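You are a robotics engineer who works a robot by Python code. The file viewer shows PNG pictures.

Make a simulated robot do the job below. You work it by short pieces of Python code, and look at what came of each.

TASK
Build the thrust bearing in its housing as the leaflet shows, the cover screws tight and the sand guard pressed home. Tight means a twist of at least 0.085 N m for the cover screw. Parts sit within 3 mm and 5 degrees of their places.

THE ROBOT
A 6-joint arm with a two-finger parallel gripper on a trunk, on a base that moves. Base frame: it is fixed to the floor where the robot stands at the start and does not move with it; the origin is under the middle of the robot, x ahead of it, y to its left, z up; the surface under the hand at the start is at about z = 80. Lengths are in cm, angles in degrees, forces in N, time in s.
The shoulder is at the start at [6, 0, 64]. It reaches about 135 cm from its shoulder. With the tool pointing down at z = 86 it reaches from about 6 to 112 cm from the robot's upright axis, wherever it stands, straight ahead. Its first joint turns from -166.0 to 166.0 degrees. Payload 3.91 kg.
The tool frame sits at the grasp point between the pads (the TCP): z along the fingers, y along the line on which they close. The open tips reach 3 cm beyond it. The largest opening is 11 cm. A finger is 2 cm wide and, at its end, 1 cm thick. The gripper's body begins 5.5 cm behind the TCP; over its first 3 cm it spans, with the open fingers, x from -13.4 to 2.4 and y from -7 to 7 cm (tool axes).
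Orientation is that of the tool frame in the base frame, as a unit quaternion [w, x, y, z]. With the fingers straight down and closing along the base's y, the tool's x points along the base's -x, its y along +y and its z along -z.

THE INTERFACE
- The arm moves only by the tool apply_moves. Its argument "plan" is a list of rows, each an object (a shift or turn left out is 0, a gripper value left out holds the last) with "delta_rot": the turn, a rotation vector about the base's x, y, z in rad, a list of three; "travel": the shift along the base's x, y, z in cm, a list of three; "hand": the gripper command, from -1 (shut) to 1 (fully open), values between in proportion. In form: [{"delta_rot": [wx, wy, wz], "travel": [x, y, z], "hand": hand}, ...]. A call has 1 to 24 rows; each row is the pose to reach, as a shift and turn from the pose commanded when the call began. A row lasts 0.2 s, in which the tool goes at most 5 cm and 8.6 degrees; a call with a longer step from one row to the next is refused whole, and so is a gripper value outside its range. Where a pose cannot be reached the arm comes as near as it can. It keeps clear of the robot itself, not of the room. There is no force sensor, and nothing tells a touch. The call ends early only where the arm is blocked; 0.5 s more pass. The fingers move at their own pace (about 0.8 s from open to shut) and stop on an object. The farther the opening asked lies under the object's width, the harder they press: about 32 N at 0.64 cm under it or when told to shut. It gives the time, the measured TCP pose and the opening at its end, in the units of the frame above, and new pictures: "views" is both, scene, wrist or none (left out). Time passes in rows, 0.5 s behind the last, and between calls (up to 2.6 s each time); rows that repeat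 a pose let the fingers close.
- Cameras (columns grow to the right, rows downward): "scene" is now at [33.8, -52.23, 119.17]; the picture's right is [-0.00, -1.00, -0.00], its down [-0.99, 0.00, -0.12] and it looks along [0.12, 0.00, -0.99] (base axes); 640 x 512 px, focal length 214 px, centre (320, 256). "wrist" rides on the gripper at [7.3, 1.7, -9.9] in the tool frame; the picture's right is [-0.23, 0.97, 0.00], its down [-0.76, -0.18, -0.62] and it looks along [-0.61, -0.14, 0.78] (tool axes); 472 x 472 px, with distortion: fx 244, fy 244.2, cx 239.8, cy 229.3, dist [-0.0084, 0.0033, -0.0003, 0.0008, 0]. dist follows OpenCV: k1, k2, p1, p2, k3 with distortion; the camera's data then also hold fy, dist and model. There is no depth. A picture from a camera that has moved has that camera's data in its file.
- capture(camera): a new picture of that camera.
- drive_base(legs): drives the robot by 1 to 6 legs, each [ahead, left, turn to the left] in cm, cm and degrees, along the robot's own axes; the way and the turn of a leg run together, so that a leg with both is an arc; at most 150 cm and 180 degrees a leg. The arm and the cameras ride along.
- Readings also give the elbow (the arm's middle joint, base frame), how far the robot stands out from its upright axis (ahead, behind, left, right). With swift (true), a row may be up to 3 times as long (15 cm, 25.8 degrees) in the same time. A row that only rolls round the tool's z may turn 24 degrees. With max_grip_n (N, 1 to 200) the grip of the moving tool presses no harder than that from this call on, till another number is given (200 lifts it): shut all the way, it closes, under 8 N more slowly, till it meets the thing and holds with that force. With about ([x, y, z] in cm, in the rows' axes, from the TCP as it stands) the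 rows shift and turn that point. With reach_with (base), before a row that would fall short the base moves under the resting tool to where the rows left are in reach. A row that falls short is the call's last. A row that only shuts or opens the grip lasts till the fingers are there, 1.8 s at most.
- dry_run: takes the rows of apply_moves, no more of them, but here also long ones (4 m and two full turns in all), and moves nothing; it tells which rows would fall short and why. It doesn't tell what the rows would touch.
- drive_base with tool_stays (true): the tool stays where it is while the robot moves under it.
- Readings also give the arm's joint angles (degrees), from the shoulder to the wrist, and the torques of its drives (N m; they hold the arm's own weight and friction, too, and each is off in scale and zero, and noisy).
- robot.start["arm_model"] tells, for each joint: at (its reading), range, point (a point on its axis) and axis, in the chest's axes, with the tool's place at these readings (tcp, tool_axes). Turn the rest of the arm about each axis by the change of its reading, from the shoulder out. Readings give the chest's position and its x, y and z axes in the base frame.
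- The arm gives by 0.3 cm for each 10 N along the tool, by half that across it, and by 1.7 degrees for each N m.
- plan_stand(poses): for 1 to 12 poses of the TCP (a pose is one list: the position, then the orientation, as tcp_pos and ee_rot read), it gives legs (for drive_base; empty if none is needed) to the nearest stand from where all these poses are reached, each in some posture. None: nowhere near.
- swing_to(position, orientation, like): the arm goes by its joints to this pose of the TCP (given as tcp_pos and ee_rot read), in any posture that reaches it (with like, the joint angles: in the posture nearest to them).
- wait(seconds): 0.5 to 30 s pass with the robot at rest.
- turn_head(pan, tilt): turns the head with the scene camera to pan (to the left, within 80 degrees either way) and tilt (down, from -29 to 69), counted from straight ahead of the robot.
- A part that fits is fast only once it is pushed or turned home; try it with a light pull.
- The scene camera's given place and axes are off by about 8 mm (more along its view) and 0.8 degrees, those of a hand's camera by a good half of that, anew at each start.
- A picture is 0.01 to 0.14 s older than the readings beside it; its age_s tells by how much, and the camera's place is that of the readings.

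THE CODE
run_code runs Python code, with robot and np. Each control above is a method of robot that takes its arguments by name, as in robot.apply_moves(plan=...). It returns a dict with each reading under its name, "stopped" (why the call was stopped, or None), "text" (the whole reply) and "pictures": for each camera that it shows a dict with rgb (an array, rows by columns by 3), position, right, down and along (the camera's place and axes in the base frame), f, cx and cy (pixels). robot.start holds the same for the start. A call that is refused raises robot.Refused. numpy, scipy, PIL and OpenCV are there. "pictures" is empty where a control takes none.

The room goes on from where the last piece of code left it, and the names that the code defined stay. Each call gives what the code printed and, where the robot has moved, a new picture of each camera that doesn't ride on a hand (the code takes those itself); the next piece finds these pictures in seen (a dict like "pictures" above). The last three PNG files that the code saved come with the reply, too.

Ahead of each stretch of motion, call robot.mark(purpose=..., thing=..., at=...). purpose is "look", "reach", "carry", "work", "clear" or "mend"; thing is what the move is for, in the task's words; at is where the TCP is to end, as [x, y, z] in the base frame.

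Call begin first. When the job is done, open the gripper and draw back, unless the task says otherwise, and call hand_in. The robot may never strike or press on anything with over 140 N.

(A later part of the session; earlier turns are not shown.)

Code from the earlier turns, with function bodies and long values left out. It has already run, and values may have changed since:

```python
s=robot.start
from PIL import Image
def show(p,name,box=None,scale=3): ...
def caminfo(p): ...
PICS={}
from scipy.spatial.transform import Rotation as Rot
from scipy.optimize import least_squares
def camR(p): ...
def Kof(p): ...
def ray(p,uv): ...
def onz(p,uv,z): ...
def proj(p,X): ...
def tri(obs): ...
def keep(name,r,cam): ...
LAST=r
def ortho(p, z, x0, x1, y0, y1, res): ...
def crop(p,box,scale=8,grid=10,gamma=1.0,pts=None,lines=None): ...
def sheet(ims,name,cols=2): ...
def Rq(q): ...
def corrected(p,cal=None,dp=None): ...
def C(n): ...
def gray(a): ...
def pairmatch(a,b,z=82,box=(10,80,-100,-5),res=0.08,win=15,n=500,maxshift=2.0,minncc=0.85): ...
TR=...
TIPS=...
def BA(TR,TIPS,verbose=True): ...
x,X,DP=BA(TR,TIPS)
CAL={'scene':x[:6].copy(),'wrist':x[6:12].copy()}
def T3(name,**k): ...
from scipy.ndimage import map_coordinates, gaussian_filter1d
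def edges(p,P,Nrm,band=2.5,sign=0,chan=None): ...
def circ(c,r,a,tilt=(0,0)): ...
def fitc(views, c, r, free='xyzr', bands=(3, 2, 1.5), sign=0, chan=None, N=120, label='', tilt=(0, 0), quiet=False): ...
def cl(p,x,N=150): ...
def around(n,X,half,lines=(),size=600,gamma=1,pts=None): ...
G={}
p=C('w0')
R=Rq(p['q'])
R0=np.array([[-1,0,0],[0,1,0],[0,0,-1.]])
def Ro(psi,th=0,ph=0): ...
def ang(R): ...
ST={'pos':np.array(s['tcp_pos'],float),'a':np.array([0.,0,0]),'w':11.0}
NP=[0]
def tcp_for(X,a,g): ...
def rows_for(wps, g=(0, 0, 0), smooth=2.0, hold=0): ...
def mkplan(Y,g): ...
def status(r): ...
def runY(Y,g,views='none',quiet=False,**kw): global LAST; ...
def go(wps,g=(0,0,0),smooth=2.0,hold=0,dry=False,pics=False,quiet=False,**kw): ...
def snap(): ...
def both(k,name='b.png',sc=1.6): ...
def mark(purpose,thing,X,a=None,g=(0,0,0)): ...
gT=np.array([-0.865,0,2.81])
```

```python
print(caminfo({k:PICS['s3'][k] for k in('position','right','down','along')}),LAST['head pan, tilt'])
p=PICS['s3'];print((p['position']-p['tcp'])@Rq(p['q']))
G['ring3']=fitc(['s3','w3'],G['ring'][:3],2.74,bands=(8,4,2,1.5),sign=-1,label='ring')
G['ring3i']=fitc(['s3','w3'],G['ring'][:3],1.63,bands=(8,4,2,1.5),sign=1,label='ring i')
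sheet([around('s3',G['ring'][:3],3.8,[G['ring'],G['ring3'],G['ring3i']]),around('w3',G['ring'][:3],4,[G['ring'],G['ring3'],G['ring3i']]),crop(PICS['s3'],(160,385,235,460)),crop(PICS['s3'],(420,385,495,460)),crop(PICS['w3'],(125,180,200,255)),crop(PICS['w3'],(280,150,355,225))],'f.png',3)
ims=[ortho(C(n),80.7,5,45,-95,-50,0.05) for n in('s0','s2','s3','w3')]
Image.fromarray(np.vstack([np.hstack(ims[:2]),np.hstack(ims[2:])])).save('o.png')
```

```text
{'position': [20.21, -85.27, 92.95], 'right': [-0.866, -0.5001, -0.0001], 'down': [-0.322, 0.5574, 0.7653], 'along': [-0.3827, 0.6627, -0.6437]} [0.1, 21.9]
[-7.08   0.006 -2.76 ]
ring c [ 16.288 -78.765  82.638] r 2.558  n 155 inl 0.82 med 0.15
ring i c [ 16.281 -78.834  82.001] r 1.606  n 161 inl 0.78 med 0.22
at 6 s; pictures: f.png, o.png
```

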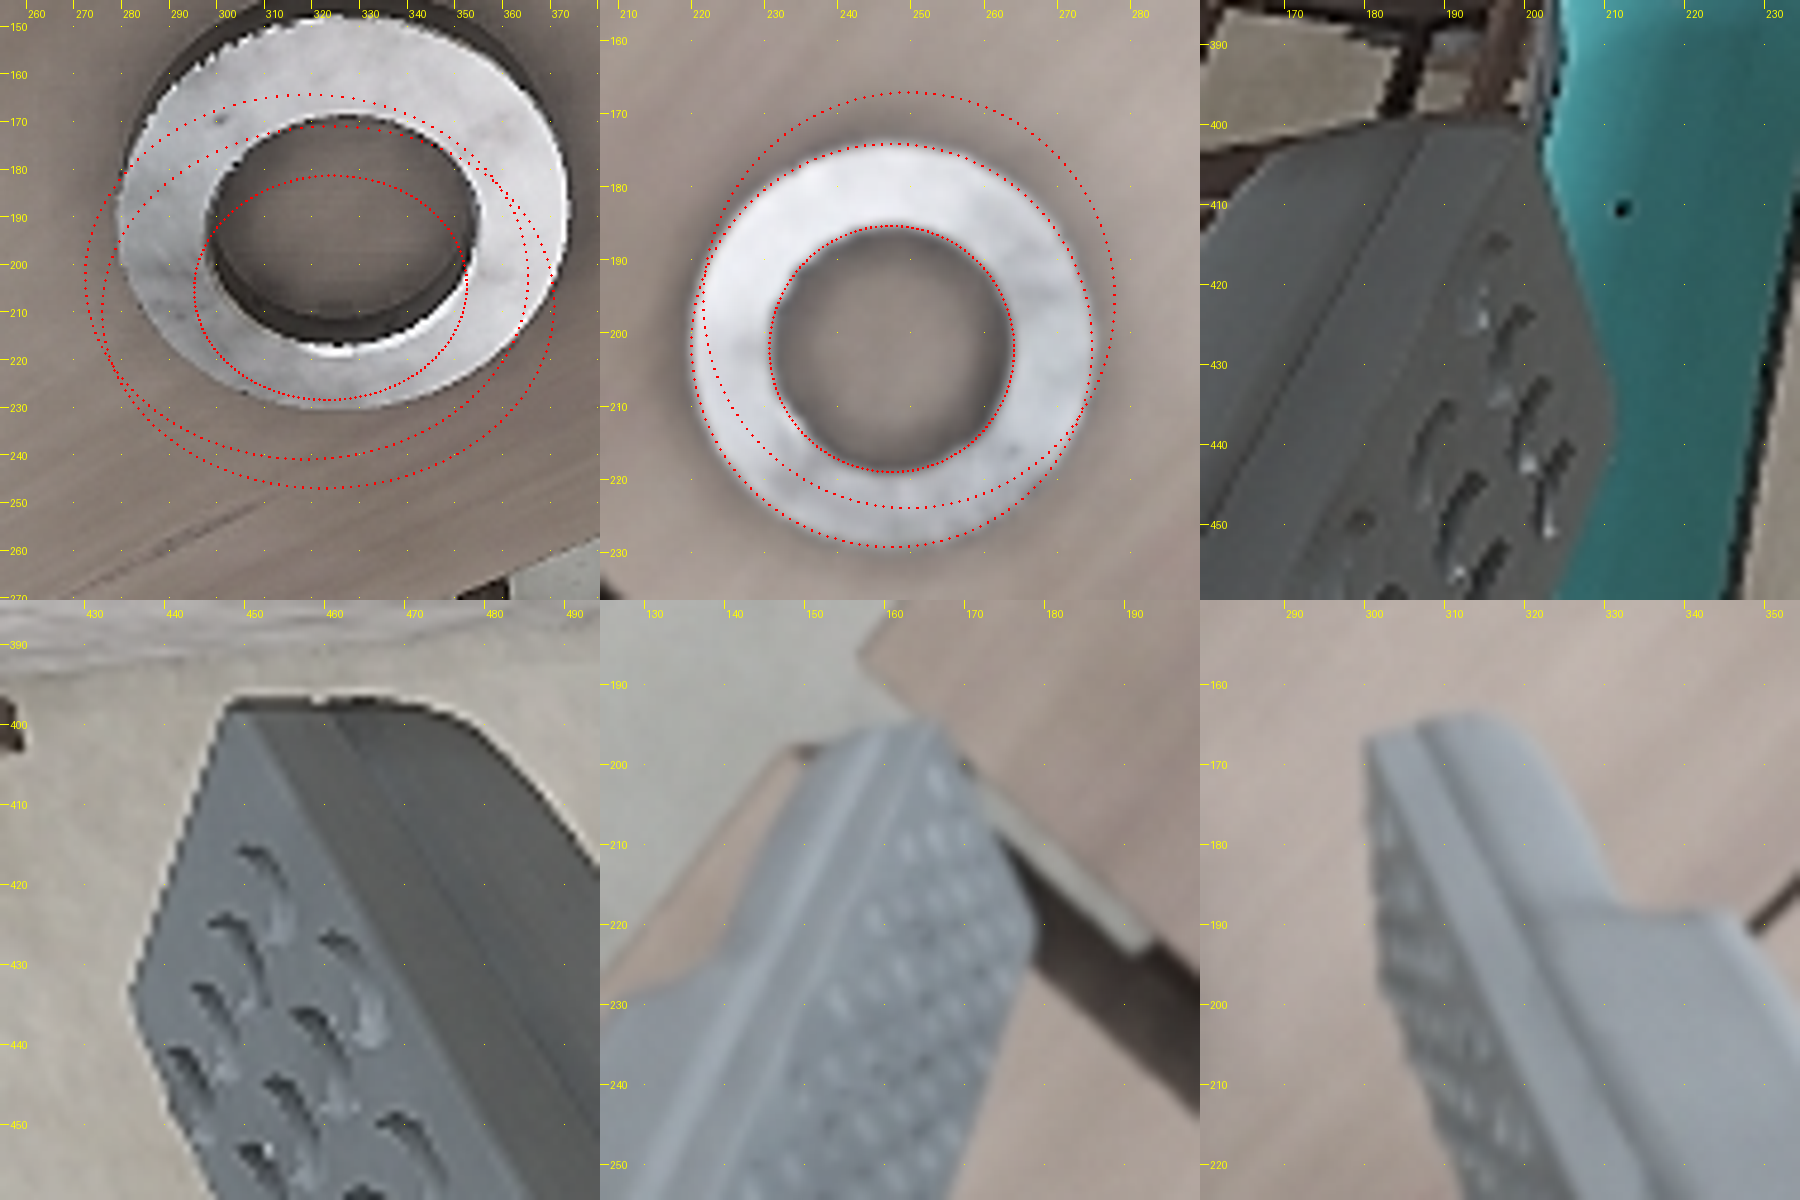

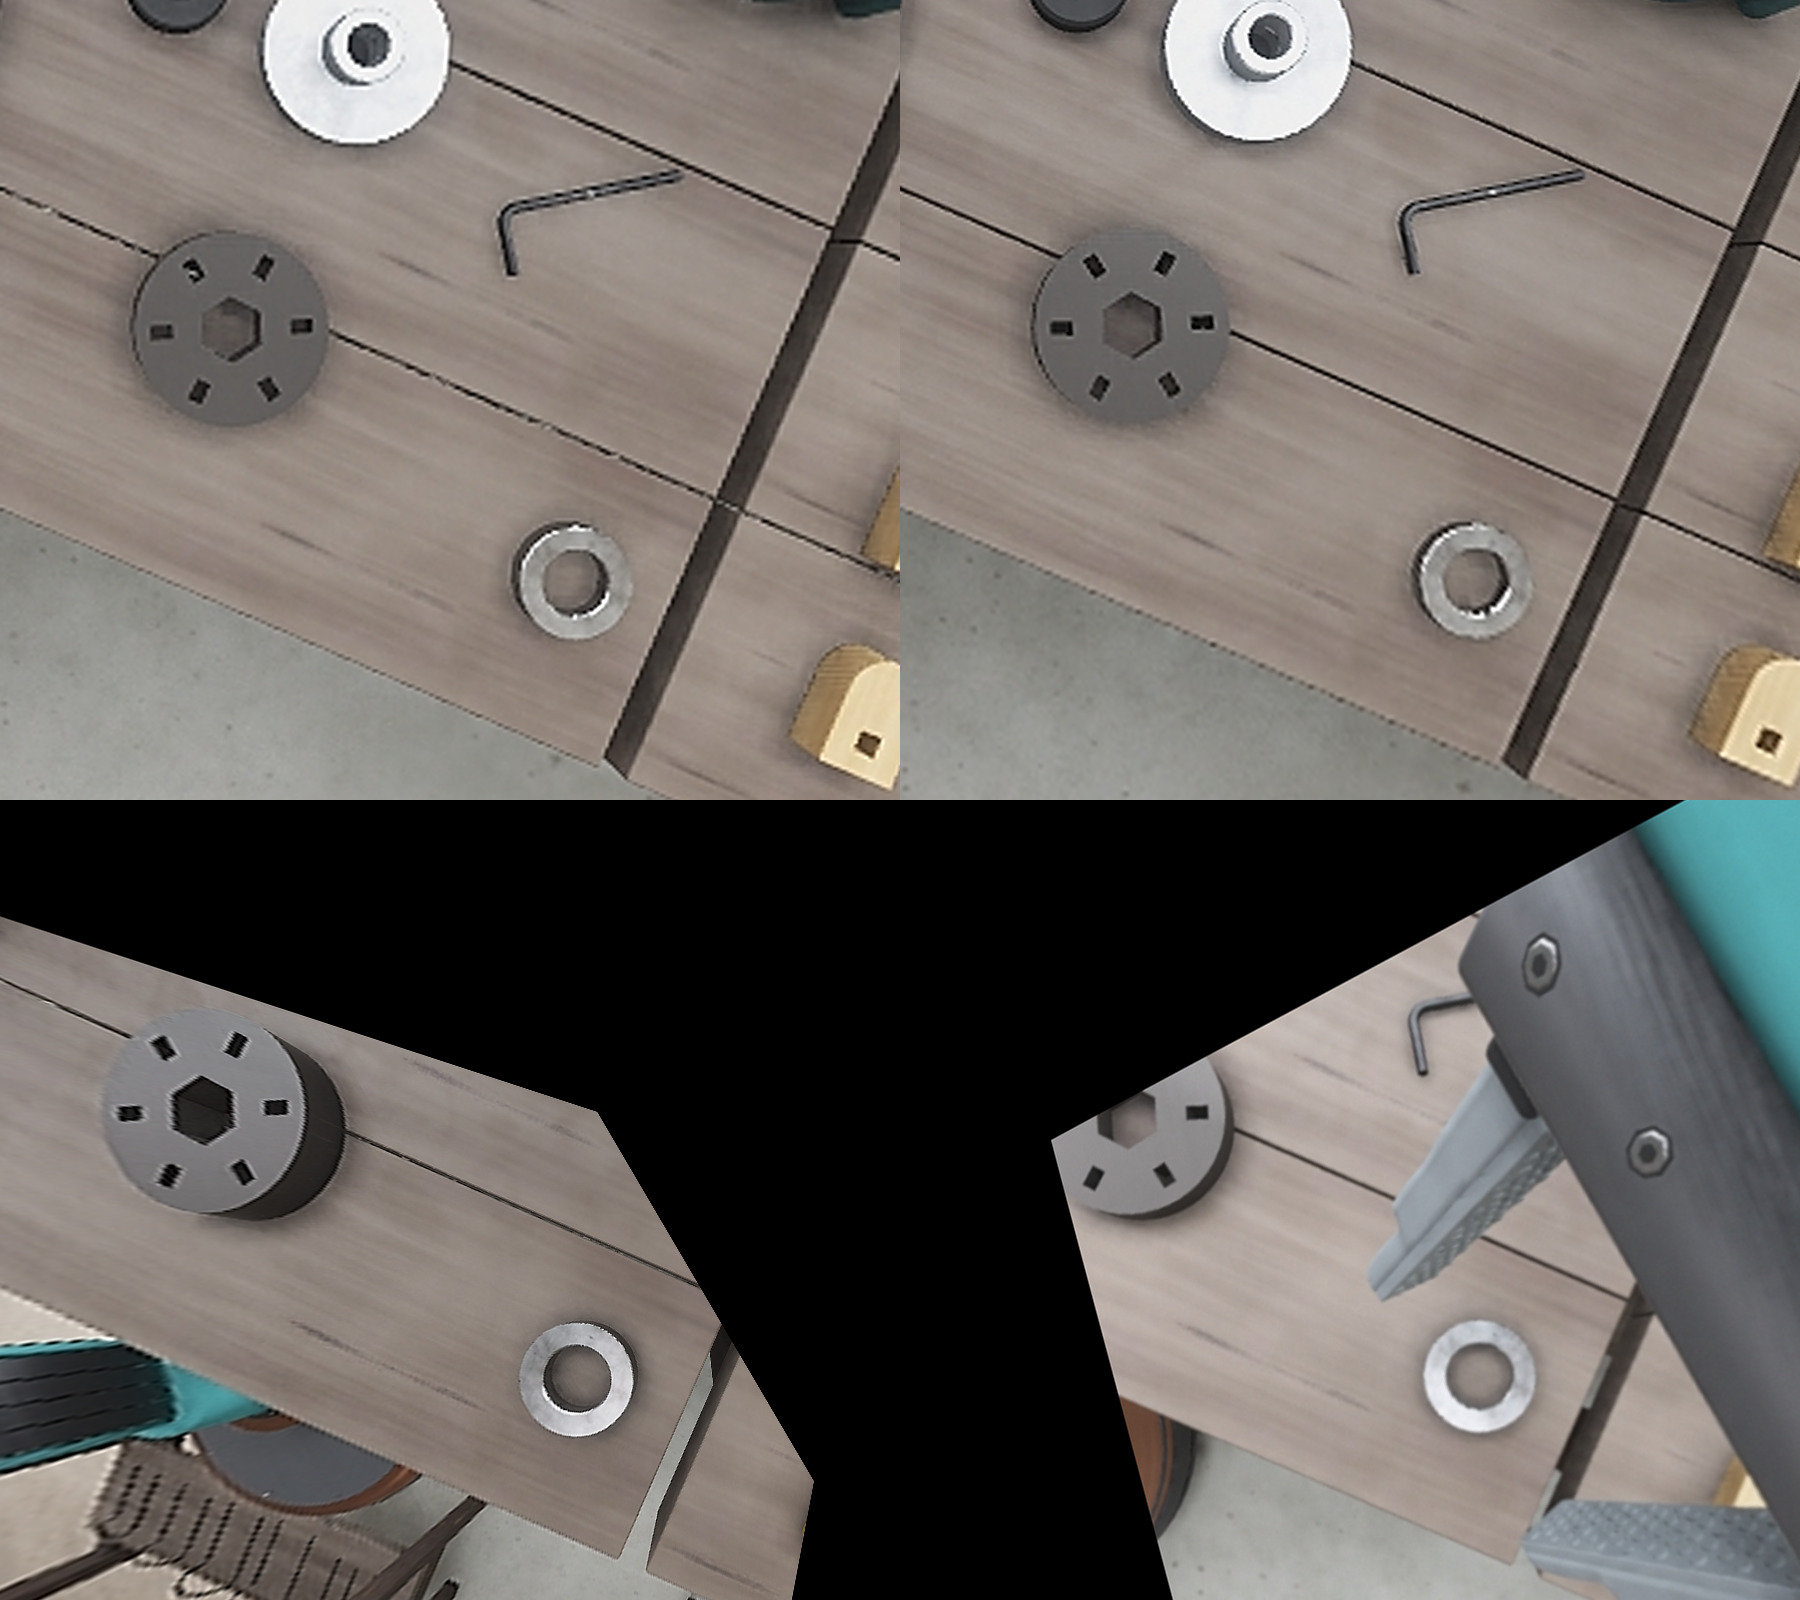

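```python
PIV=np.array([-8.47,0,-13.05])
CAL={'scene':np.r_[CAL['scene'][:6],0,0,0],'wrist':np.r_[CAL['wrist'][:6],0,0,0]}
DPS={};DH={};TIP=np.array([2.65,0.944,-0.04])
def stop_of(n): return 0 if int(n[1:])<=2 else int(n[1:])
def corrected(p,cal=None,dp=None,dh=None):
    d=(cal or CAL)[p['cam']]
    if 'R_' not in p: p['R_']=camR0(p);p['Rt_']=Rq(p['q'])
    R=p['R_'];t=np.array(p['position'])+R@d[:3];R=R@Rot.from_rotvec(d[3:6]).as_matrix();Rt=p['Rt_'];tcp=p['tcp']
    if dh is not None and p['cam']=='scene':
        piv=tcp+Rt@PIV;dR=Rot.from_rotvec(Rt[:,0]*dh[0]+R[:,0]*dh[1]).as_matrix();t=piv+dR@(t-piv);R=dR@R
    if dp is not None:
        dR=Rot.from_rotvec(dp[3:]).as_matrix();t=tcp+dR@(t-tcp)+dp[:3];R=dR@R;Rt=dR@Rt;tcp=tcp+dp[:3]
    o=dict(p,position=t,right=R[:,0],down=R[:,1],along=R[:,2],Rc=R,Rt=Rt,T=tcp,f=p['f']*(1+d[6]),fy=p.get('fy',p['f'])*(1+d[6]),cx=p['cx']+d[7],cy=p['cy']+d[8])
    return o
def camR0(p):
    M=np.array([p['right'],p['down'],p['along']],float).T
    U,_,Vt=np.linalg.svd(M); return U@Vt
def camR(p): return p['Rc'] if 'Rc' in p else camR0(p)
def C(n): return corrected(PICS[n],None,DPS.get(stop_of(n)),DH.get(n))
CIRC={}   # name -> dict(x=[x,y,z,r], obs=[(pic,angles,uv,n)])
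def addcirc(name,view,x,sign=0,arc=(0,360),chan=None,N=60,local=True,bands=(5,3,1.5),verbose=True):
    p=C(view);a=np.radians(np.linspace(arc[0],arc[1],N,endpoint=False));xx=np.array(x[:4],float)
    if local: xx=fitc([(view,)+tuple(arc)],xx[:3],xx[3],free='xyr',bands=bands,sign=sign,chan=chan,quiet=True)[:4]
    P,Nn=circ(xx[:3],xx[3],a);uv,n,ok,b=edges(p,P,Nn,1.2,sign,chan);ok&=abs(((proj(p,P)-uv)*n).sum(1))<0.7
    c=CIRC.setdefault(name,dict(x=np.array(x[:4],float),obs={}));c['obs'][view]=(a[ok],uv[ok],n[ok])
    if verbose: print(name,view,xx,ok.sum())
    return xx
def BA(TR,TIPS,PL=(),verbose=True,sp=.04,sr=.0015,apply=True):
    global CAL,TIP,ZB
    names=sorted({n for t in TR for n,_ in t}|{t[0] for t in TIPS}|{v for c in CIRC.values() for v in c['obs']})
    stops=sorted({stop_of(n) for n in names});sn=[n for n in names if n[0]=='s'];cn=list(CIRC)
    O={n:[] for n in names}
    for k,t in enumerate(TR):
        for n,uv in t: O[n].append((k,uv[0],uv[1]))
    O={n:np.array(v).reshape(-1,3) for n,v in O.items()}
    i1=22;i2=i1+6*len(stops);i3=i2+2*len(sn)
    sig=np.r_[.5,.5,.9,[.009]*3,.003,.6,.6,.3,.3,.5,[.005]*3,.003,.6,.6,1.0,.05,.05,5,np.tile([sp]*3+[sr]*3,len(stops)),[.004]*(2*len(sn)),[10.]*(4*len(cn))]
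    x0=np.zeros(len(sig));x0[18]=2.65;x0[19]=.95;x0[21]=80;x0[i3:]=np.concatenate([CIRC[c]['x'] for c in cn]) if cn else []
    xi=x0.copy();xi[:9]=CAL['scene'];xi[9:18]=CAL['wrist'];xi[18:21]=TIP
    for j,k in enumerate(stops): xi[i1+6*j:i1+6*j+6]=DPS.get(k,np.zeros(6))
    for j,n in enumerate(sn): xi[i2+2*j:i2+2*j+2]=DH.get(n,np.zeros(2))
    PL=np.array(PL,int)
    rob=lambda r:np.sign(r)*np.sqrt(np.log1p(r*r/2)*2)
    def res(x,parts=False):
        cal={'scene':x[:9],'wrist':x[9:18]};dp={k:x[i1+6*j:i1+6*j+6] for j,k in enumerate(stops)};dh={n:x[i2+2*j:i2+2*j+2] for j,n in enumerate(sn)}
        cams={n:corrected(PICS[n],cal,dp[stop_of(n)],dh.get(n)) for n in names}
        A=np.zeros((len(TR),3,3));b=np.zeros((len(TR),3))
        for n in names:
            if not len(O[n]): continue
            d=ray(cams[n],O[n][:,1:]);M=np.eye(3)-d[:,:,None]*d[:,None,:];k=O[n][:,0].astype(int)
            A[k]+=M;b[k]+=M@cams[n]['position']
        if len(PL): A[PL,2,2]+=4;b[PL,2]+=4*x[21]
        X=np.linalg.solve(A+1e-9*np.eye(3),b[...,None])[...,0]
        r=np.concatenate([np.zeros(0)]+[(proj(cams[n],X[O[n][:,0].astype(int)])-O[n][:,1:]).ravel() for n in names if len(O[n])])
        rc={(c,v):((proj(cams[v],x[i3+4*j:i3+4*j+3]+x[i3+4*j+3]*np.c_[np.cos(a),np.sin(a),0*a])-uv)*nn).sum(1) for j,c in enumerate(cn) for v,(a,uv,nn) in CIRC[c]['obs'].items() if len(a)}
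        rt=np.array([proj(cams[n],cams[n]['Rt']@np.array([sx*x[19],sy*(PICS[n]['width']/2+x[20]),x[18]])+cams[n]['T'])[0]-uv for n,sx,sy,uv in TIPS])
        if parts: return r,rc,rt,X,cal,dp,dh
        return np.concatenate([rob(r/0.4)]+[(v-(v.mean()*.7))/0.8 for v in rc.values()]+[rt.ravel()/0.5,(x-x0)/sig])
    sol=least_squares(res,xi,x_scale=np.minimum(sig,.3),max_nfev=15);x=sol.x
    sd=np.sqrt(np.diag(np.linalg.inv(sol.jac.T@sol.jac)));r,rc,rt,X,cal,dp,dh=res(x,True)
    if verbose:
        for nm,o in(('scene',0),('wrist',9)): print(nm,x[o:o+3],np.degrees(x[o+3:o+6]),x[o+6:o+9],'sd',sd[o:o+3],np.degrees(sd[o+3:o+6]))
        print('tip',x[18:21],sd[18:21],'bench %.3f +-%.3f'%(x[21],sd[21]),'median',np.median(abs(r)) if len(r) else 0,'tips',abs(rt).max())
        for k in stops: print(' stop',k,dp[k][:3],np.degrees(dp[k][3:]),[np.degrees(dh[n]) for n in sn if stop_of(n)==k])
        for j,c in enumerate(cn): print(' ',c,x[i3+4*j:i3+4*j+4],'sd',sd[i3+4*j:i3+4*j+3],{v:round(float(np.sqrt(np.mean(e**2))),2) for (cc,v),e in rc.items() if cc==c})
    if apply:
        CAL={k:v.copy() for k,v in cal.items()};DPS.update(dp);DH.update(dh);TIP=x[18:21].copy();ZB=x[21]
        for j,c in enumerate(cn): CIRC[c]['x']=x[i3+4*j:i3+4*j+4].copy()
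    return X
TIPS+=[('s3',-1,1,(201.0,398.8)),('s3',-1,-1,(448.2,396.8)),('s3',1,-1,(435.3,434.0)),('s3',1,1,(211.8,437.0)),('w3',1,-1,(166,194.2)),('w3',-1,-1,(179.8,220.3)),('w3',1,1,(299.5,166.3)),('w3',-1,1,(301.3,197.8))]
r0=[16.2,-78.7,80.7,2.78]
for v in('s0','s2','w0','s3','w3'): addcirc('ring',v,r0,sign=-1);addcirc('ringi',v,r0[:3]+[1.66],sign=1)
for v in('s0','s1','w0'): addcirc('shaft',v,G['shaft'],sign=-1,bands=(2,1.5),N=24)
for v in('s0','s2','w0'): addcirc('hub',v,G['hub'],sign=-1,bands=(2,1.5))
TR0=list(TR)
for a,b in(('s0','s3'),('s0','w3'),('s2','w3'),('s3','w3')):
    m=pairmatch(a,b,z=81.3,box=(15,42,-75,-48),res=0.05,win=14,maxshift=1.2);print(a,b,len(m));TR+=m
PL=[]
for a,b in(('s0','s3'),('s0','w3'),('s3','w3')):
    m=pairmatch(a,b,z=80.1,box=(5,42,-95,-55),res=0.05,win=18,maxshift=.8,minncc=.8);print(a,b,len(m));TR+=m
import time;t0=time.time()
X=BA(TR,TIPS);print(time.time()-t0)
print(np.sort(X[len(TR0):,2]).round(2))
```

```text
ring s0 [ 15.875 -78.762  80.7     2.8  ] 56
ringi s0 [ 15.902 -78.74   80.7     1.664] 60
ring s2 [ 15.975 -78.784  80.7     2.8  ] 54
ringi s2 [ 16.002 -78.756  80.7     1.651] 60
ring w0 [ 16.283 -78.742  80.7     2.788] 60
ringi w0 [ 16.274 -78.717  80.7     1.658] 60
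ring s3 [ 16.044 -78.795  80.7     2.844] 60
ringi s3 [ 16.085 -78.849  80.7     1.704] 54
ring w3 [ 16.2   -78.961  80.7     2.776] 59
ringi w3 [ 16.226 -78.964  80.7     1.695] 58
shaft s0 [ 45.936 -40.88   95.619   0.814] 24
shaft s1 [ 45.962 -40.881  95.619   0.827] 24
shaft w0 [ 45.958 -40.905  95.619   0.86 ] 24
hub s0 [ 42.293 -67.408  81.665   4.527] 60
hub s2 [ 42.301 -67.481  81.665   4.522] 60
hub w0 [ 42.297 -67.445  81.665   4.552] 60
s0 s3 19
s0 w3 12
s2 w3 22
s3 w3 6
s0 s3 18
s0 w3 16
s3 w3 17
scene [-0.224 -0.969  0.791] [-0.013  0.665  0.145] [ 0.001 -0.404 -0.648] sd [0.032 0.043 0.088] [0.131 0.055 0.082]
wrist [ 0.289 -0.145  0.377] [ 0.175  0.108 -0.305] [ 0.003 -0.068 -0.477] sd [0.021 0.072 0.091] [0.109 0.078 0.078]
tip [2.869 0.97  0.103] [0.092 0.007 0.015] bench 80.000 +-5.000 median 0.0676551142911137 tips 1.7453112357933378
 stop 0 [0.01  0.002 0.016] [-0.065 -0.017  0.039] [array([0.094, 0.117]), array([0.007, 0.122]), array([0.08 , 0.075])]
 stop 3 [-0.01  -0.002 -0.016] [ 0.022 -0.01  -0.017] [array([-0.021, -0.291])]
  ring [ 16.114 -78.841  80.814   2.787] sd [0.046 0.049 0.094] {'s0': 0.24, 's2': 0.27, 'w0': 0.18, 's3': 0.35, 'w3': 0.19}
  ringi [ 16.124 -78.855  80.755   1.687] sd [0.046 0.049 0.094] {'s0': 0.32, 's2': 0.3, 'w0': 0.23, 's3': 0.26, 'w3': 0.3}
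  shaft [ 46.262 -40.792  95.241   0.836] sd [0.087 0.078 0.156] {'s0': 0.18, 's1': 0.21, 'w0': 0.26}
  hub [ 42.557 -67.749  81.205   4.591] sd [0.069 0.077 0.162] {'s0': 0.18, 's2': 0.18, 'w0': 0.15}
1.5276844501495361
[79.78 79.84 79.87 79.91 79.92 79.95 79.95 79.95 79.96 79.99 80.01 80.01 80.01 80.02 80.04 80.04 80.04 80.05 80.09 80.09 80.09 80.11 80.11 80.13
 80.14 80.15 80.15 80.16 80.17 80.17 80.18 80.19 80.2  80.2  80.22 80.22 80.23 80.23 80.24 80.27 80.28 80.31 80.31 80.32 80.35 80.35 80.38 80.4
 80.41 80.41 80.47 80.47 80.56 80.57 80.58 80.59 80.61 80.66 80.68 80.72 80.74 80.75 80.75 80.77 80.81 80.81 80.82 80.82 80.84 80.86 80.87 80.87
 80.88 80.88 80.9  80.9  80.92 80.93 80.93 80.94 80.96 80.97 81.08 81.1  81.14 81.15 81.17 81.18 81.2  81.22 81.26 81.27 81.28 81.33 81.37 81.41
 81.42 81.43 81.44 81.44 81.45 81.45 81.48 81.49 81.53 81.56 81.61 81.61 81.63 81.93]
at 6 s; pictures: none, as the robot has not moved
```

```python
def gtilt(th,off=0.15,lift=0.12):
    t=np.radians(th);h=np.array([np.cos(t),0,np.sin(t)]);u=np.array([np.sin(t),0,-np.cos(t)])
    return np.array([-0.97,0,TIP[0]])+off*h-lift*u
gT=gtilt(28);print(gT)
go([dict(p=[16.2,-78.85,81.6],v=3)],gT,pics=True)
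both(4)
```

```text
[-0.894  0.     3.046]
t 8.1 tcp [16.49, -79.2, 84.91] ang [-60.05  28.1   -0.2 ] w 7.47 | err [-0.03  0.2   0.2 ] [-0.    0.2   0.04] stop None
   j [80.1, 30.8, 0.0, 74.0, -9.6, 101.4, -19.9] tq [2.85, -66.02, 0.46, -16.16, 0.04, 0.57, -0.28]
pics 4
at 8 s; pictures: scene, b.png
```

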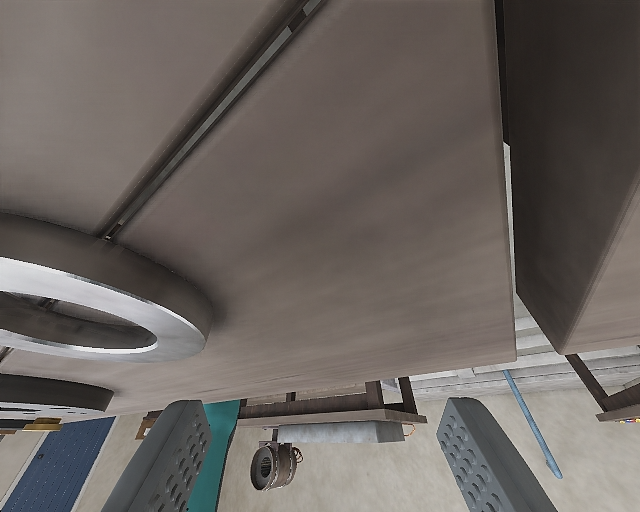

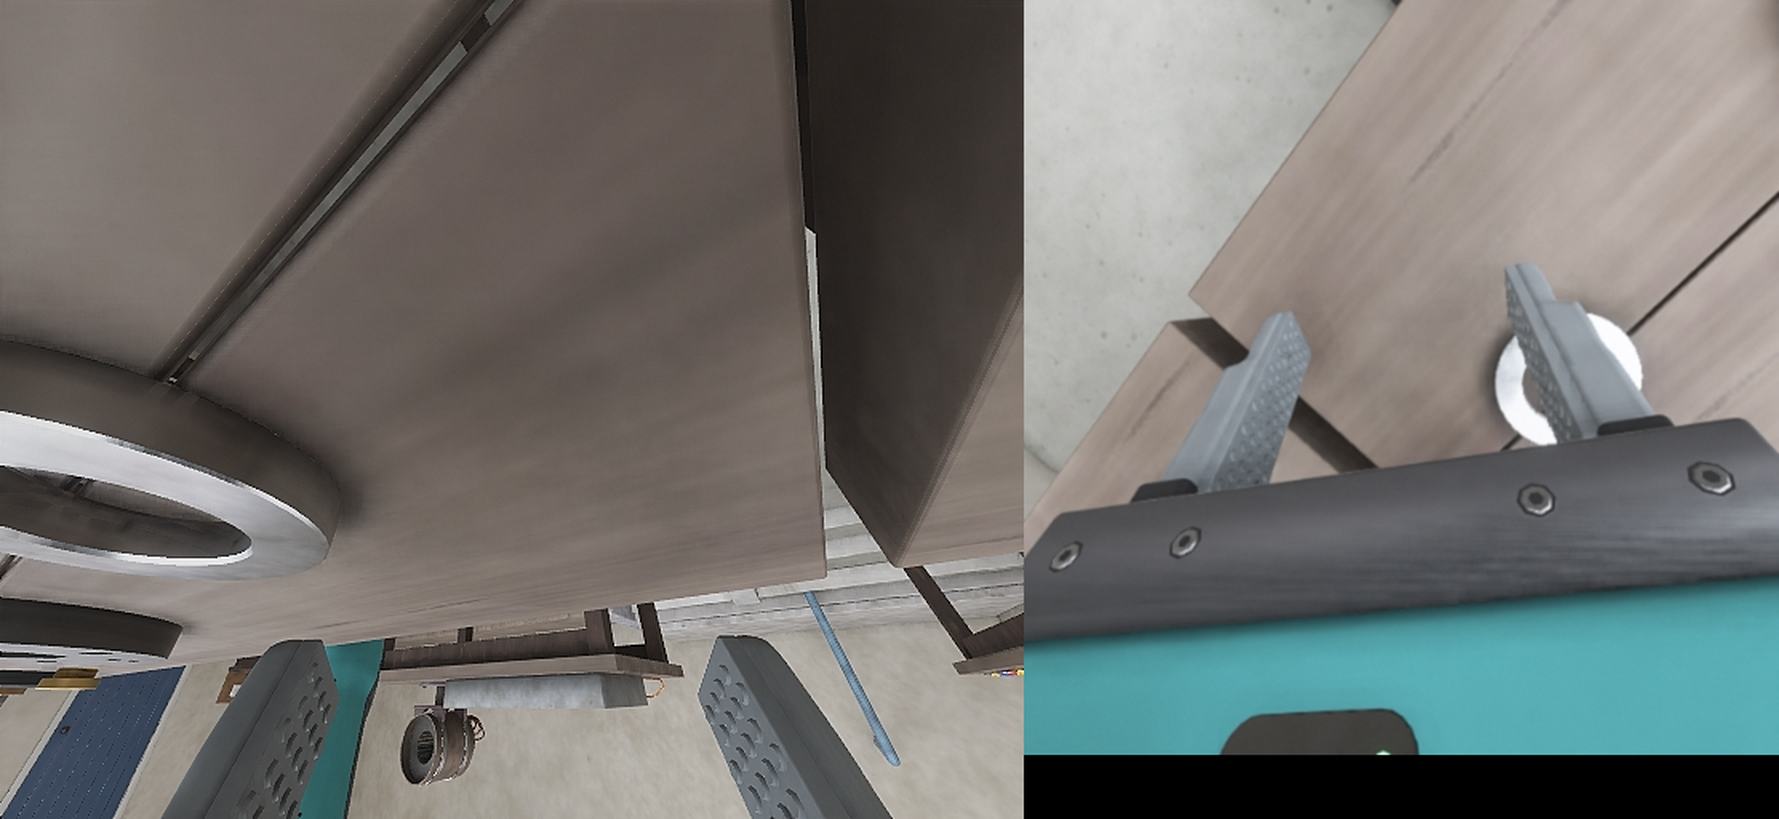

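```python
c=onz(C('w4'),(340.5,237),80.8);print(c)
x1=fitc(['w4'],c,2.79,free='xy',bands=(5,3,1.5),sign=-1,label='w4')
x2=fitc(['w4','s4'],x1[:3],2.79,free='xyz',bands=(10,6,3,1.5),sign=-1,label='both')
x3=fitc([('s4',0,360)],x2[:3],1.69,free='xyz',bands=(6,3,1.5),sign=1,label='inner')
k=snap()
print(abs(PICS['s4']['rgb'].astype(int)-PICS['s5']['rgb']).mean(),abs(PICS['w4']['rgb'].astype(int)-PICS['w5']['rgb']).mean())
xb=x2.copy();xb[2]=80.05
sheet([crop(PICS['s5'],(0,190,260,450),3.4,grid=20,lines=[cl(C('s4'),x2),cl(C('s4'),xb),cl(C('s4'),x3)]),around('w5',x2[:3],5,[x2],size=880)],'f.png')
```

```text
[ 22.868 -78.413  80.8  ]
w4 c [ 22.821 -78.531  80.8  ] r 2.790  n 81 inl 0.83 med 0.12
both c [ 22.816 -78.533  80.814] r 2.790  n 132 inl 0.63 med 0.25
inner c [ 22.974 -78.157  80.651] r 1.690  n 88 inl 0.62 med 0.40
pics 5
0.7988535563151041 6.677523221296562
at 8 s; pictures: f.png
```

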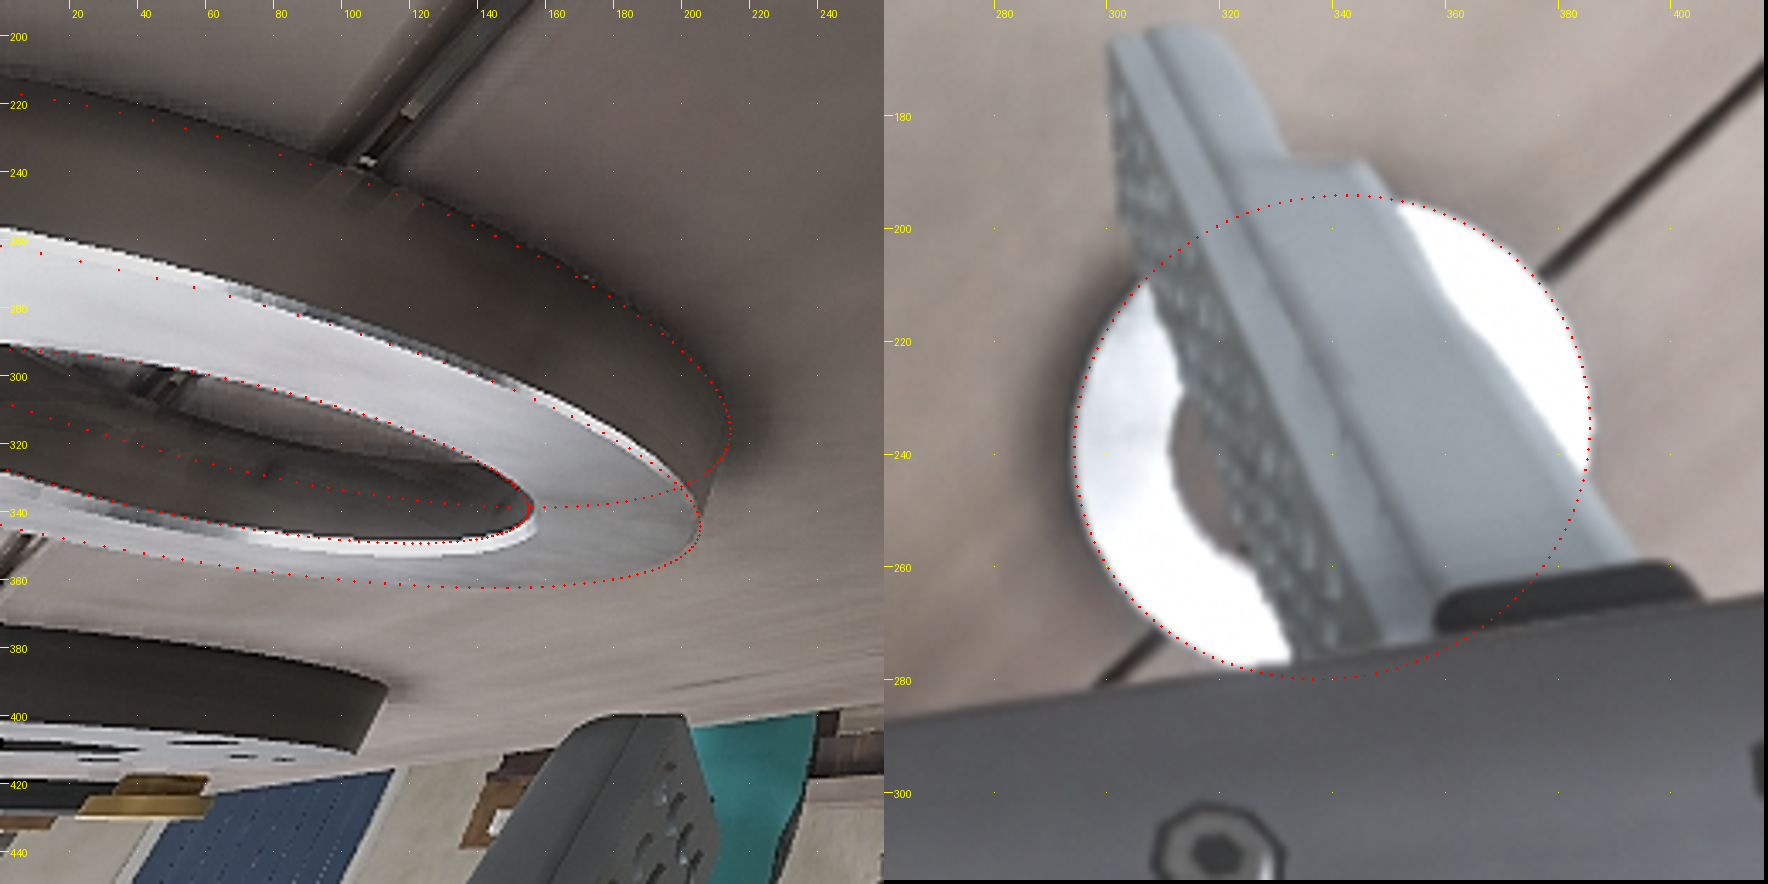

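```python
for n in('s3','w3','s4','w4','s5','w5'):
    p=PICS[n];print(n,p['position'],(p['position']-p['tcp'])@Rq(p['q']),p['age_s'])
def here(g=(0,0,0),r=None):
    r=r or LAST; return np.array(r['tcp_pos'])+Rq(r['ee_rot'])@np.array(g,float)
mark('reach','steel ring',[22.85,-78.45,80.05],(-60,28),gT)
go([dict(p=[22.87,-78.5,81.6],v=3,w=7.0),dict(d=[0,0,-0.01],n=1),dict(p=[22.87,-78.5,80.0],v=1)],gT,pics=True)
print(here(gT))
both(6)
```

```text
s3 [ 20.21 -85.27  92.95] [-7.08   0.006 -2.76 ] 0.026
w3 [ 17.06 -76.41 106.03] [ 7.24   1.674 -9.947] 0.029
s4 [ 20.24 -85.68  83.96] [-7.052  0.005 -2.688] 0.041
w4 [ 17.09 -76.78  96.96] [ 7.261  1.694 -9.789] 0.044
s5 [ 20.24 -85.68  83.96] [-7.052  0.005 -2.688] 0.041
w5 [ 17.09 -76.78  96.96] [ 7.261  1.694 -9.789] 0.044
t 10.0 tcp [23.11, -78.99, 83.18] ang [-60.03  28.15  -0.09] w 7.08 | err [-0.08  0.06  0.07] [0.09 0.15 0.02] stop None
   j [75.9, 32.4, 0.0, 73.1, -7.7, 101.3, -15.6] tq [1.48, -67.18, 0.76, -17.01, 0.03, 0.64, -0.24]
pics 6
[ 22.782 -78.43   80.073]
at 10 s; pictures: scene, b.png
```

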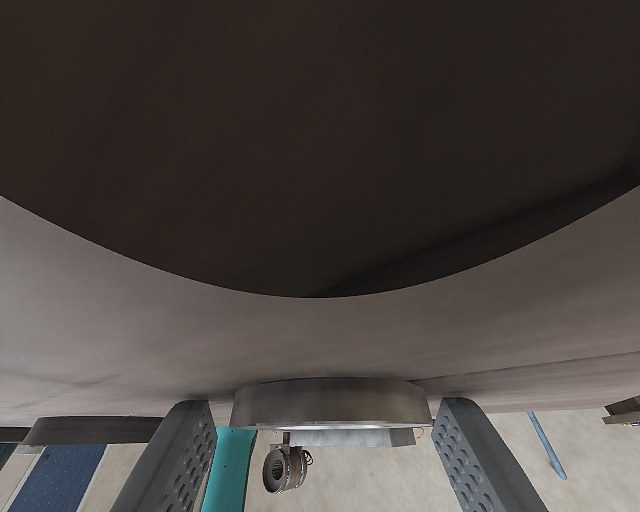

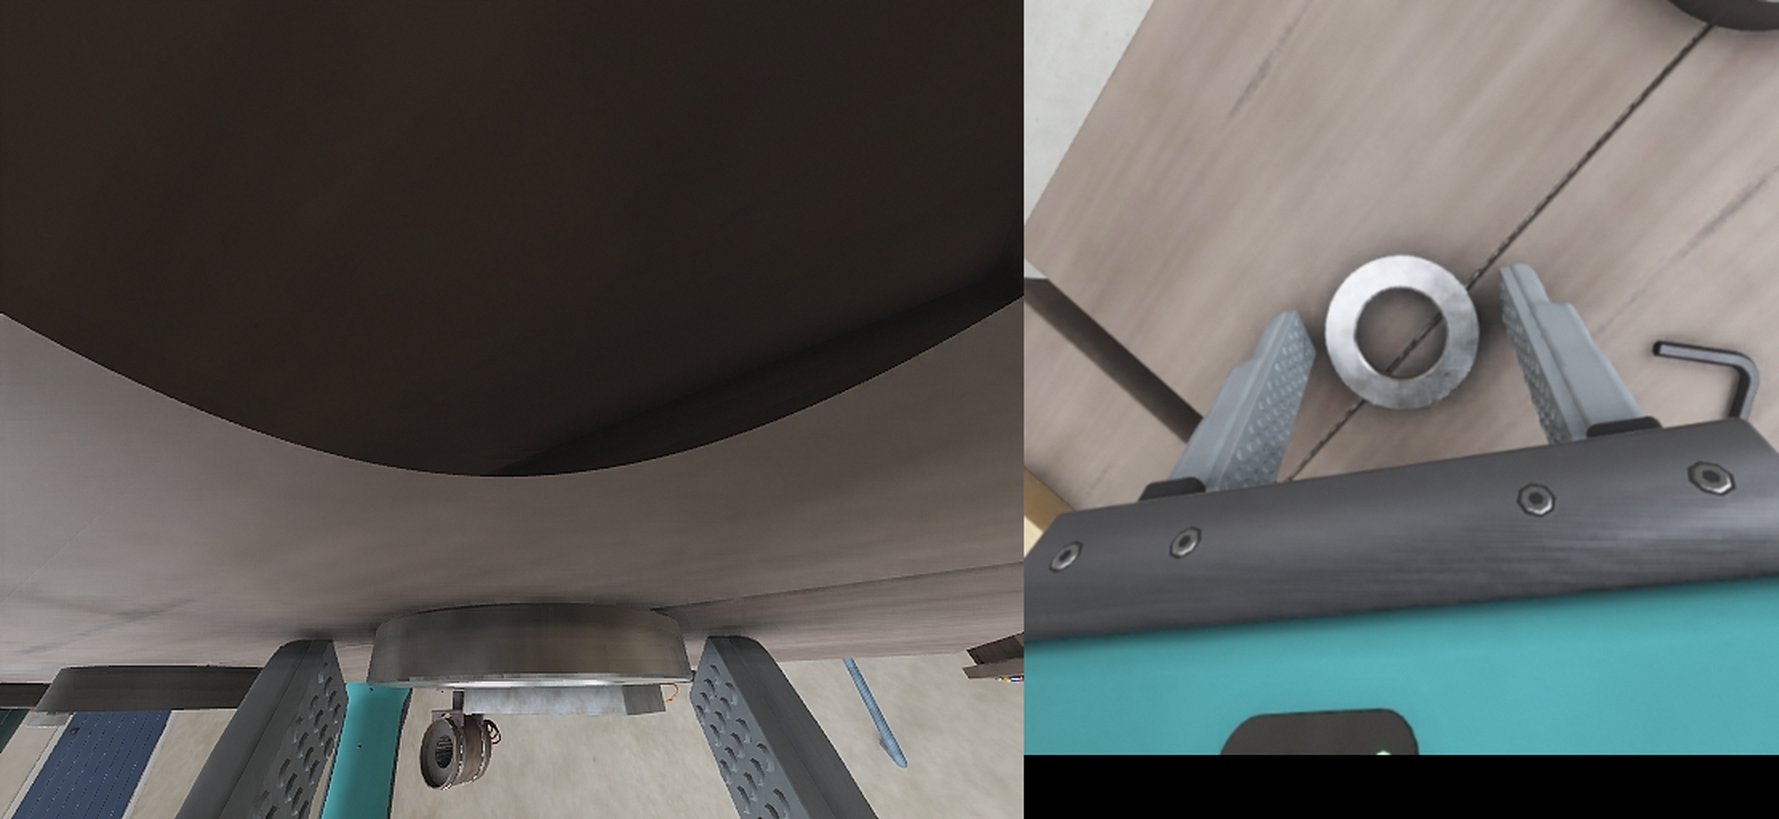

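```python
# fuse the three pose readings of a stop (tcp, scene data, wrist data) and hang both cameras rigidly on the tool
def rel(p):
    Rt=Rq(p['q']);return (np.array(p['position'])-p['tcp'])@Rt, Rt.T@camR0(p)
for n in('w0','w3','w4','w6','s2','s3','s4','s6'):
    t,R=rel(PICS[n]);t0,R0_=rel(PICS[n[0]+'3']);print(n,t,np.degrees(Rot.from_matrix(R@R0_.T).as_rotvec()),PICS[n]['head'])
x1=fitc(['w6'],[22.85,-78.45,80.8],2.79,free='xy',bands=(8,5,3,1.5),sign=-1,label='w6')
x2=fitc(['w6'],x1[:3],2.79,free='xyz',bands=(3,1.5),sign=-1,label='w6')
p=C('w6');print('in tool',(x1[:3]-[0,0,.78]-p['T'])@p['Rt'],gT)
xb=x1.copy();xb[2]=80.02
sheet([crop(PICS['s6'],(170,350,490,470),5,grid=20,lines=[cl(C('s6'),x1),cl(C('s6'),xb)]),crop(PICS['w6'],(140,145,340,265),5,grid=20,lines=[cl(C('w6'),x1)])],'f.png',1)
```

```text
w0 [ 7.35  1.65 -9.86] [ 0.07  -0.069  0.153] [0.3, -7.2]
w3 [ 7.24   1.674 -9.947] [0. 0. 0.] [0.1, 21.9]
w4 [ 7.261  1.694 -9.789] [ 0.137 -0.061  0.07 ] [0.1, 21.9]
w6 [ 7.295  1.724 -9.913] [0.176 0.041 0.149] [0.1, 21.9]
s2 [-7.044  0.03  -2.794] [-0.009  0.04   0.088] [0.2, 21.9]
s3 [-7.08   0.006 -2.76 ] [0. 0. 0.] [0.1, 21.9]
s4 [-7.052  0.005 -2.688] [ 0.009  0.029 -0.009] [0.1, 21.9]
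s6 [-7.09   0.066 -2.74 ] [0.122 0.088 0.045] [0.1, 21.9]
w6 c [ 22.699 -78.513  80.8  ] r 2.790  n 120 inl 0.72 med 0.35
w6 c [ 22.718 -78.507  80.909] r 2.790  n 120 inl 0.95 med 0.12
in tool [-0.946 -0.113  3.078] [-0.894  0.     3.046]
at 10 s; pictures: f.png
```

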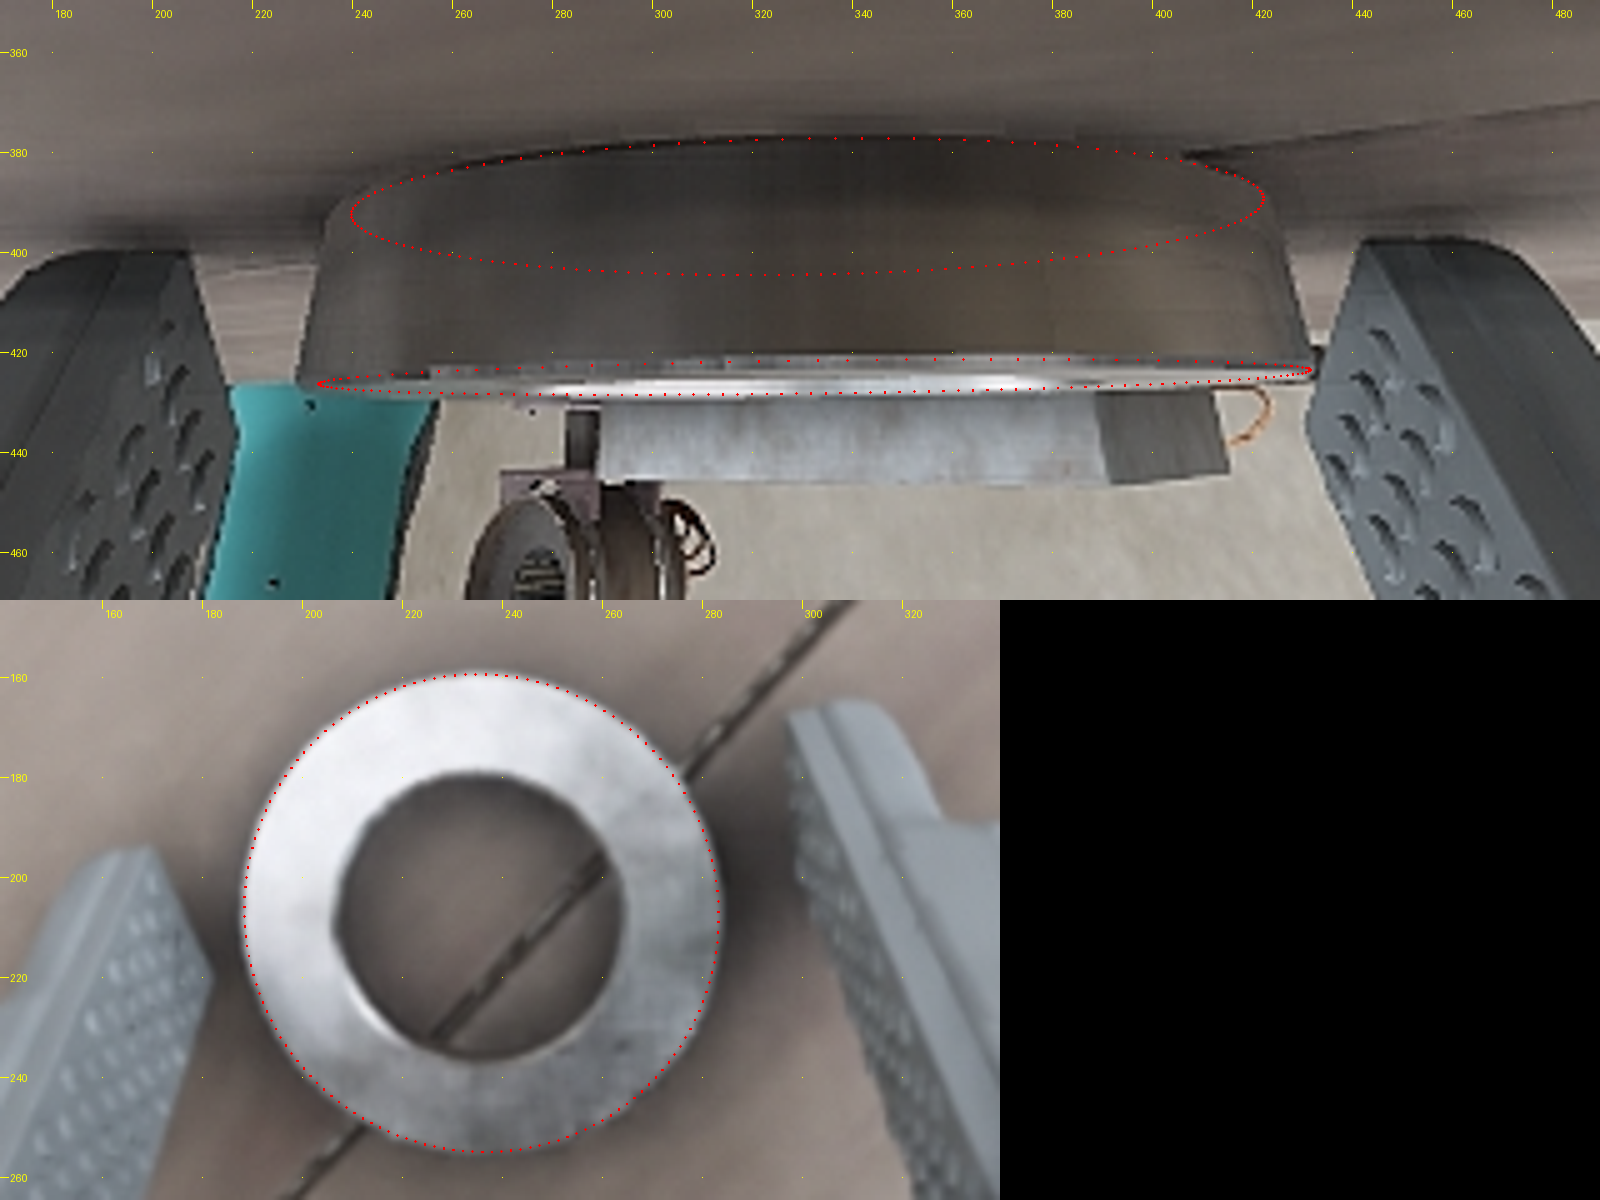

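```python
go([dict(w=4.7,n=3)],gT,smooth=0.01,hold=1,pics=True)
x1=fitc(['w7'],[22.75,-78.45,80.85],2.79,free='xyz',bands=(8,5,3,1.5),sign=-1,label='w7')
p=C('w7');print('in tool',(x1[:3]-[0,0,.8]-p['T'])@p['Rt'],gT)
both(7)
```

```text
t 11.5 tcp [23.1, -78.94, 83.17] ang [-60.17  27.93  -0.27] w 5.5 | err [-0.09  0.11  0.06] [-0.18  0.18 -0.04] stop None
   j [75.9, 32.3, 0.0, 73.3, -7.7, 101.0, -15.5] tq [1.84, -67.27, -0.37, -16.26, 0.13, 0.86, -0.32]
pics 7
w7 c [ 22.873 -78.467  80.913] r 2.790  n 117 inl 0.91 med 0.11
in tool [-0.969  0.052  2.946] [-0.894  0.     3.046]
at 12 s; pictures: scene, b.png
```

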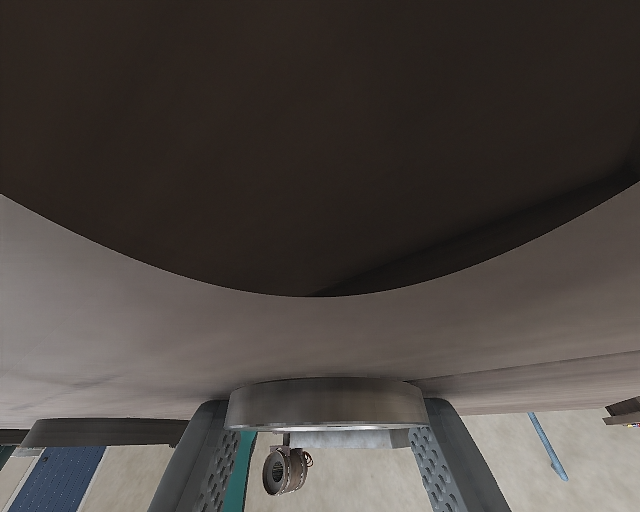

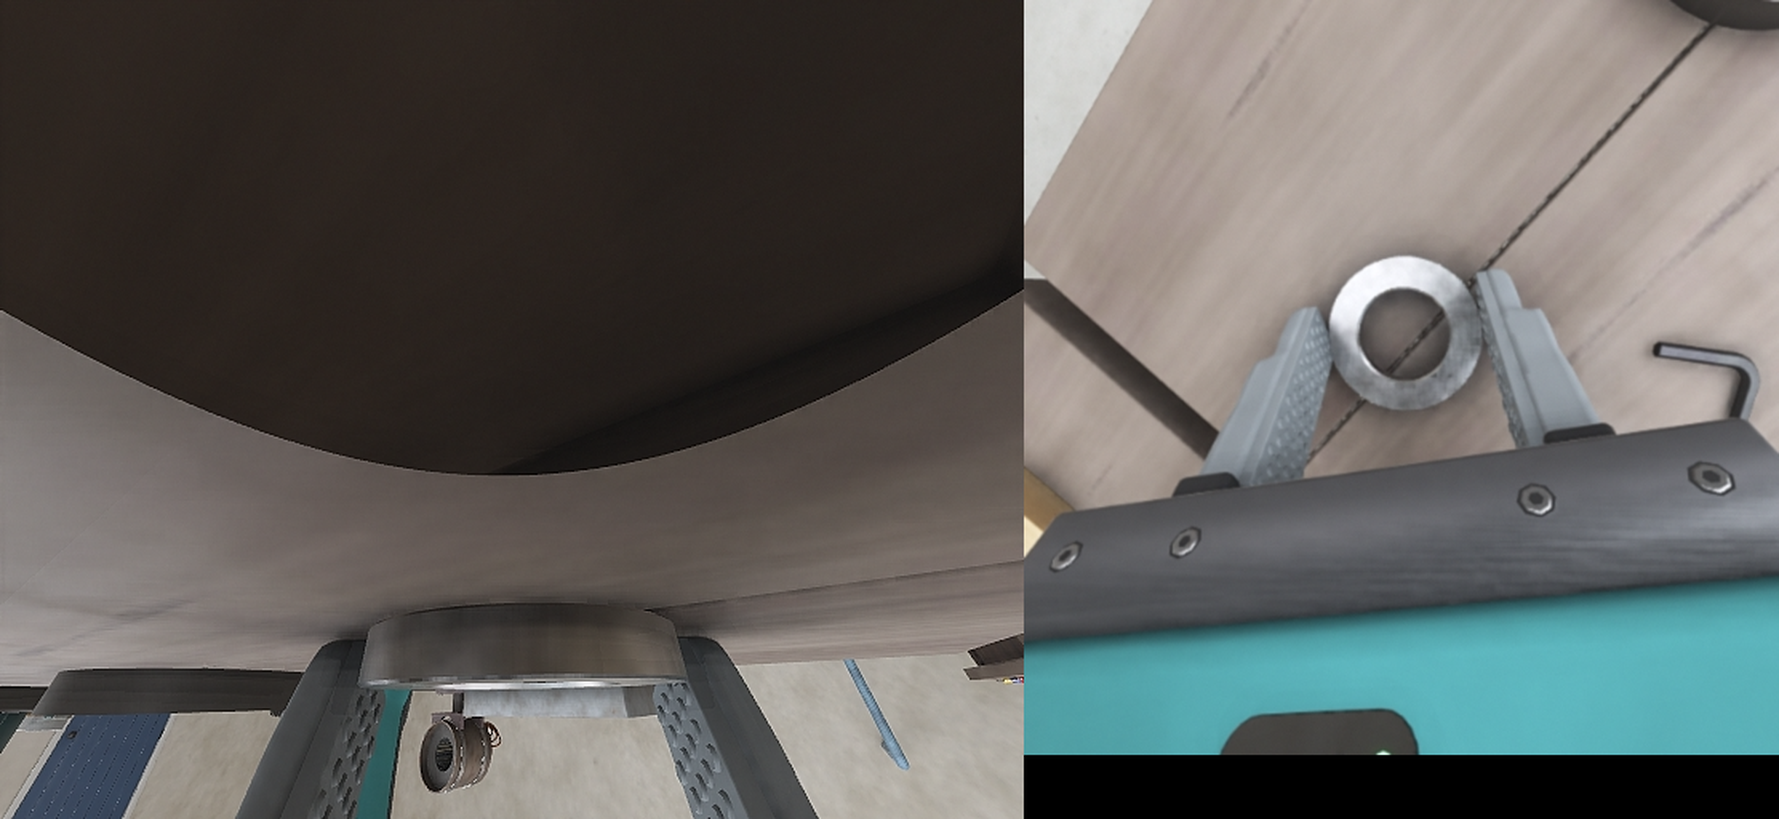

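```python
gR=np.array([-0.95,0.05,3.0])
mark('carry','steel ring',[46.25,-40.8,84.6],(-60,28),gR)
go([dict(d=[0,0,3],v=2),dict(p=[30,-67,96]),dict(p=[42,-48,98.5]),dict(p=[46.25,-40.8,98.5],v=3)],gR,smooth=2.5,pics=True)
print(here(gR))
both(8)
```

```text
t 15.4 tcp [46.57, -41.34, 101.61] ang [-60.17  27.93  -0.27] w 5.5 | err [ 0.08 -0.02  0.02] [-0.18  0.18 -0.04] stop None
   j [47.6, 7.2, 0.0, 90.3, 5.9, 109.7, 13.0] tq [1.44, -40.47, -0.35, -16.21, 0.31, 0.85, -0.21]
pics 8
[ 46.319 -40.831  98.514]
at 15 s; pictures: scene, b.png
```

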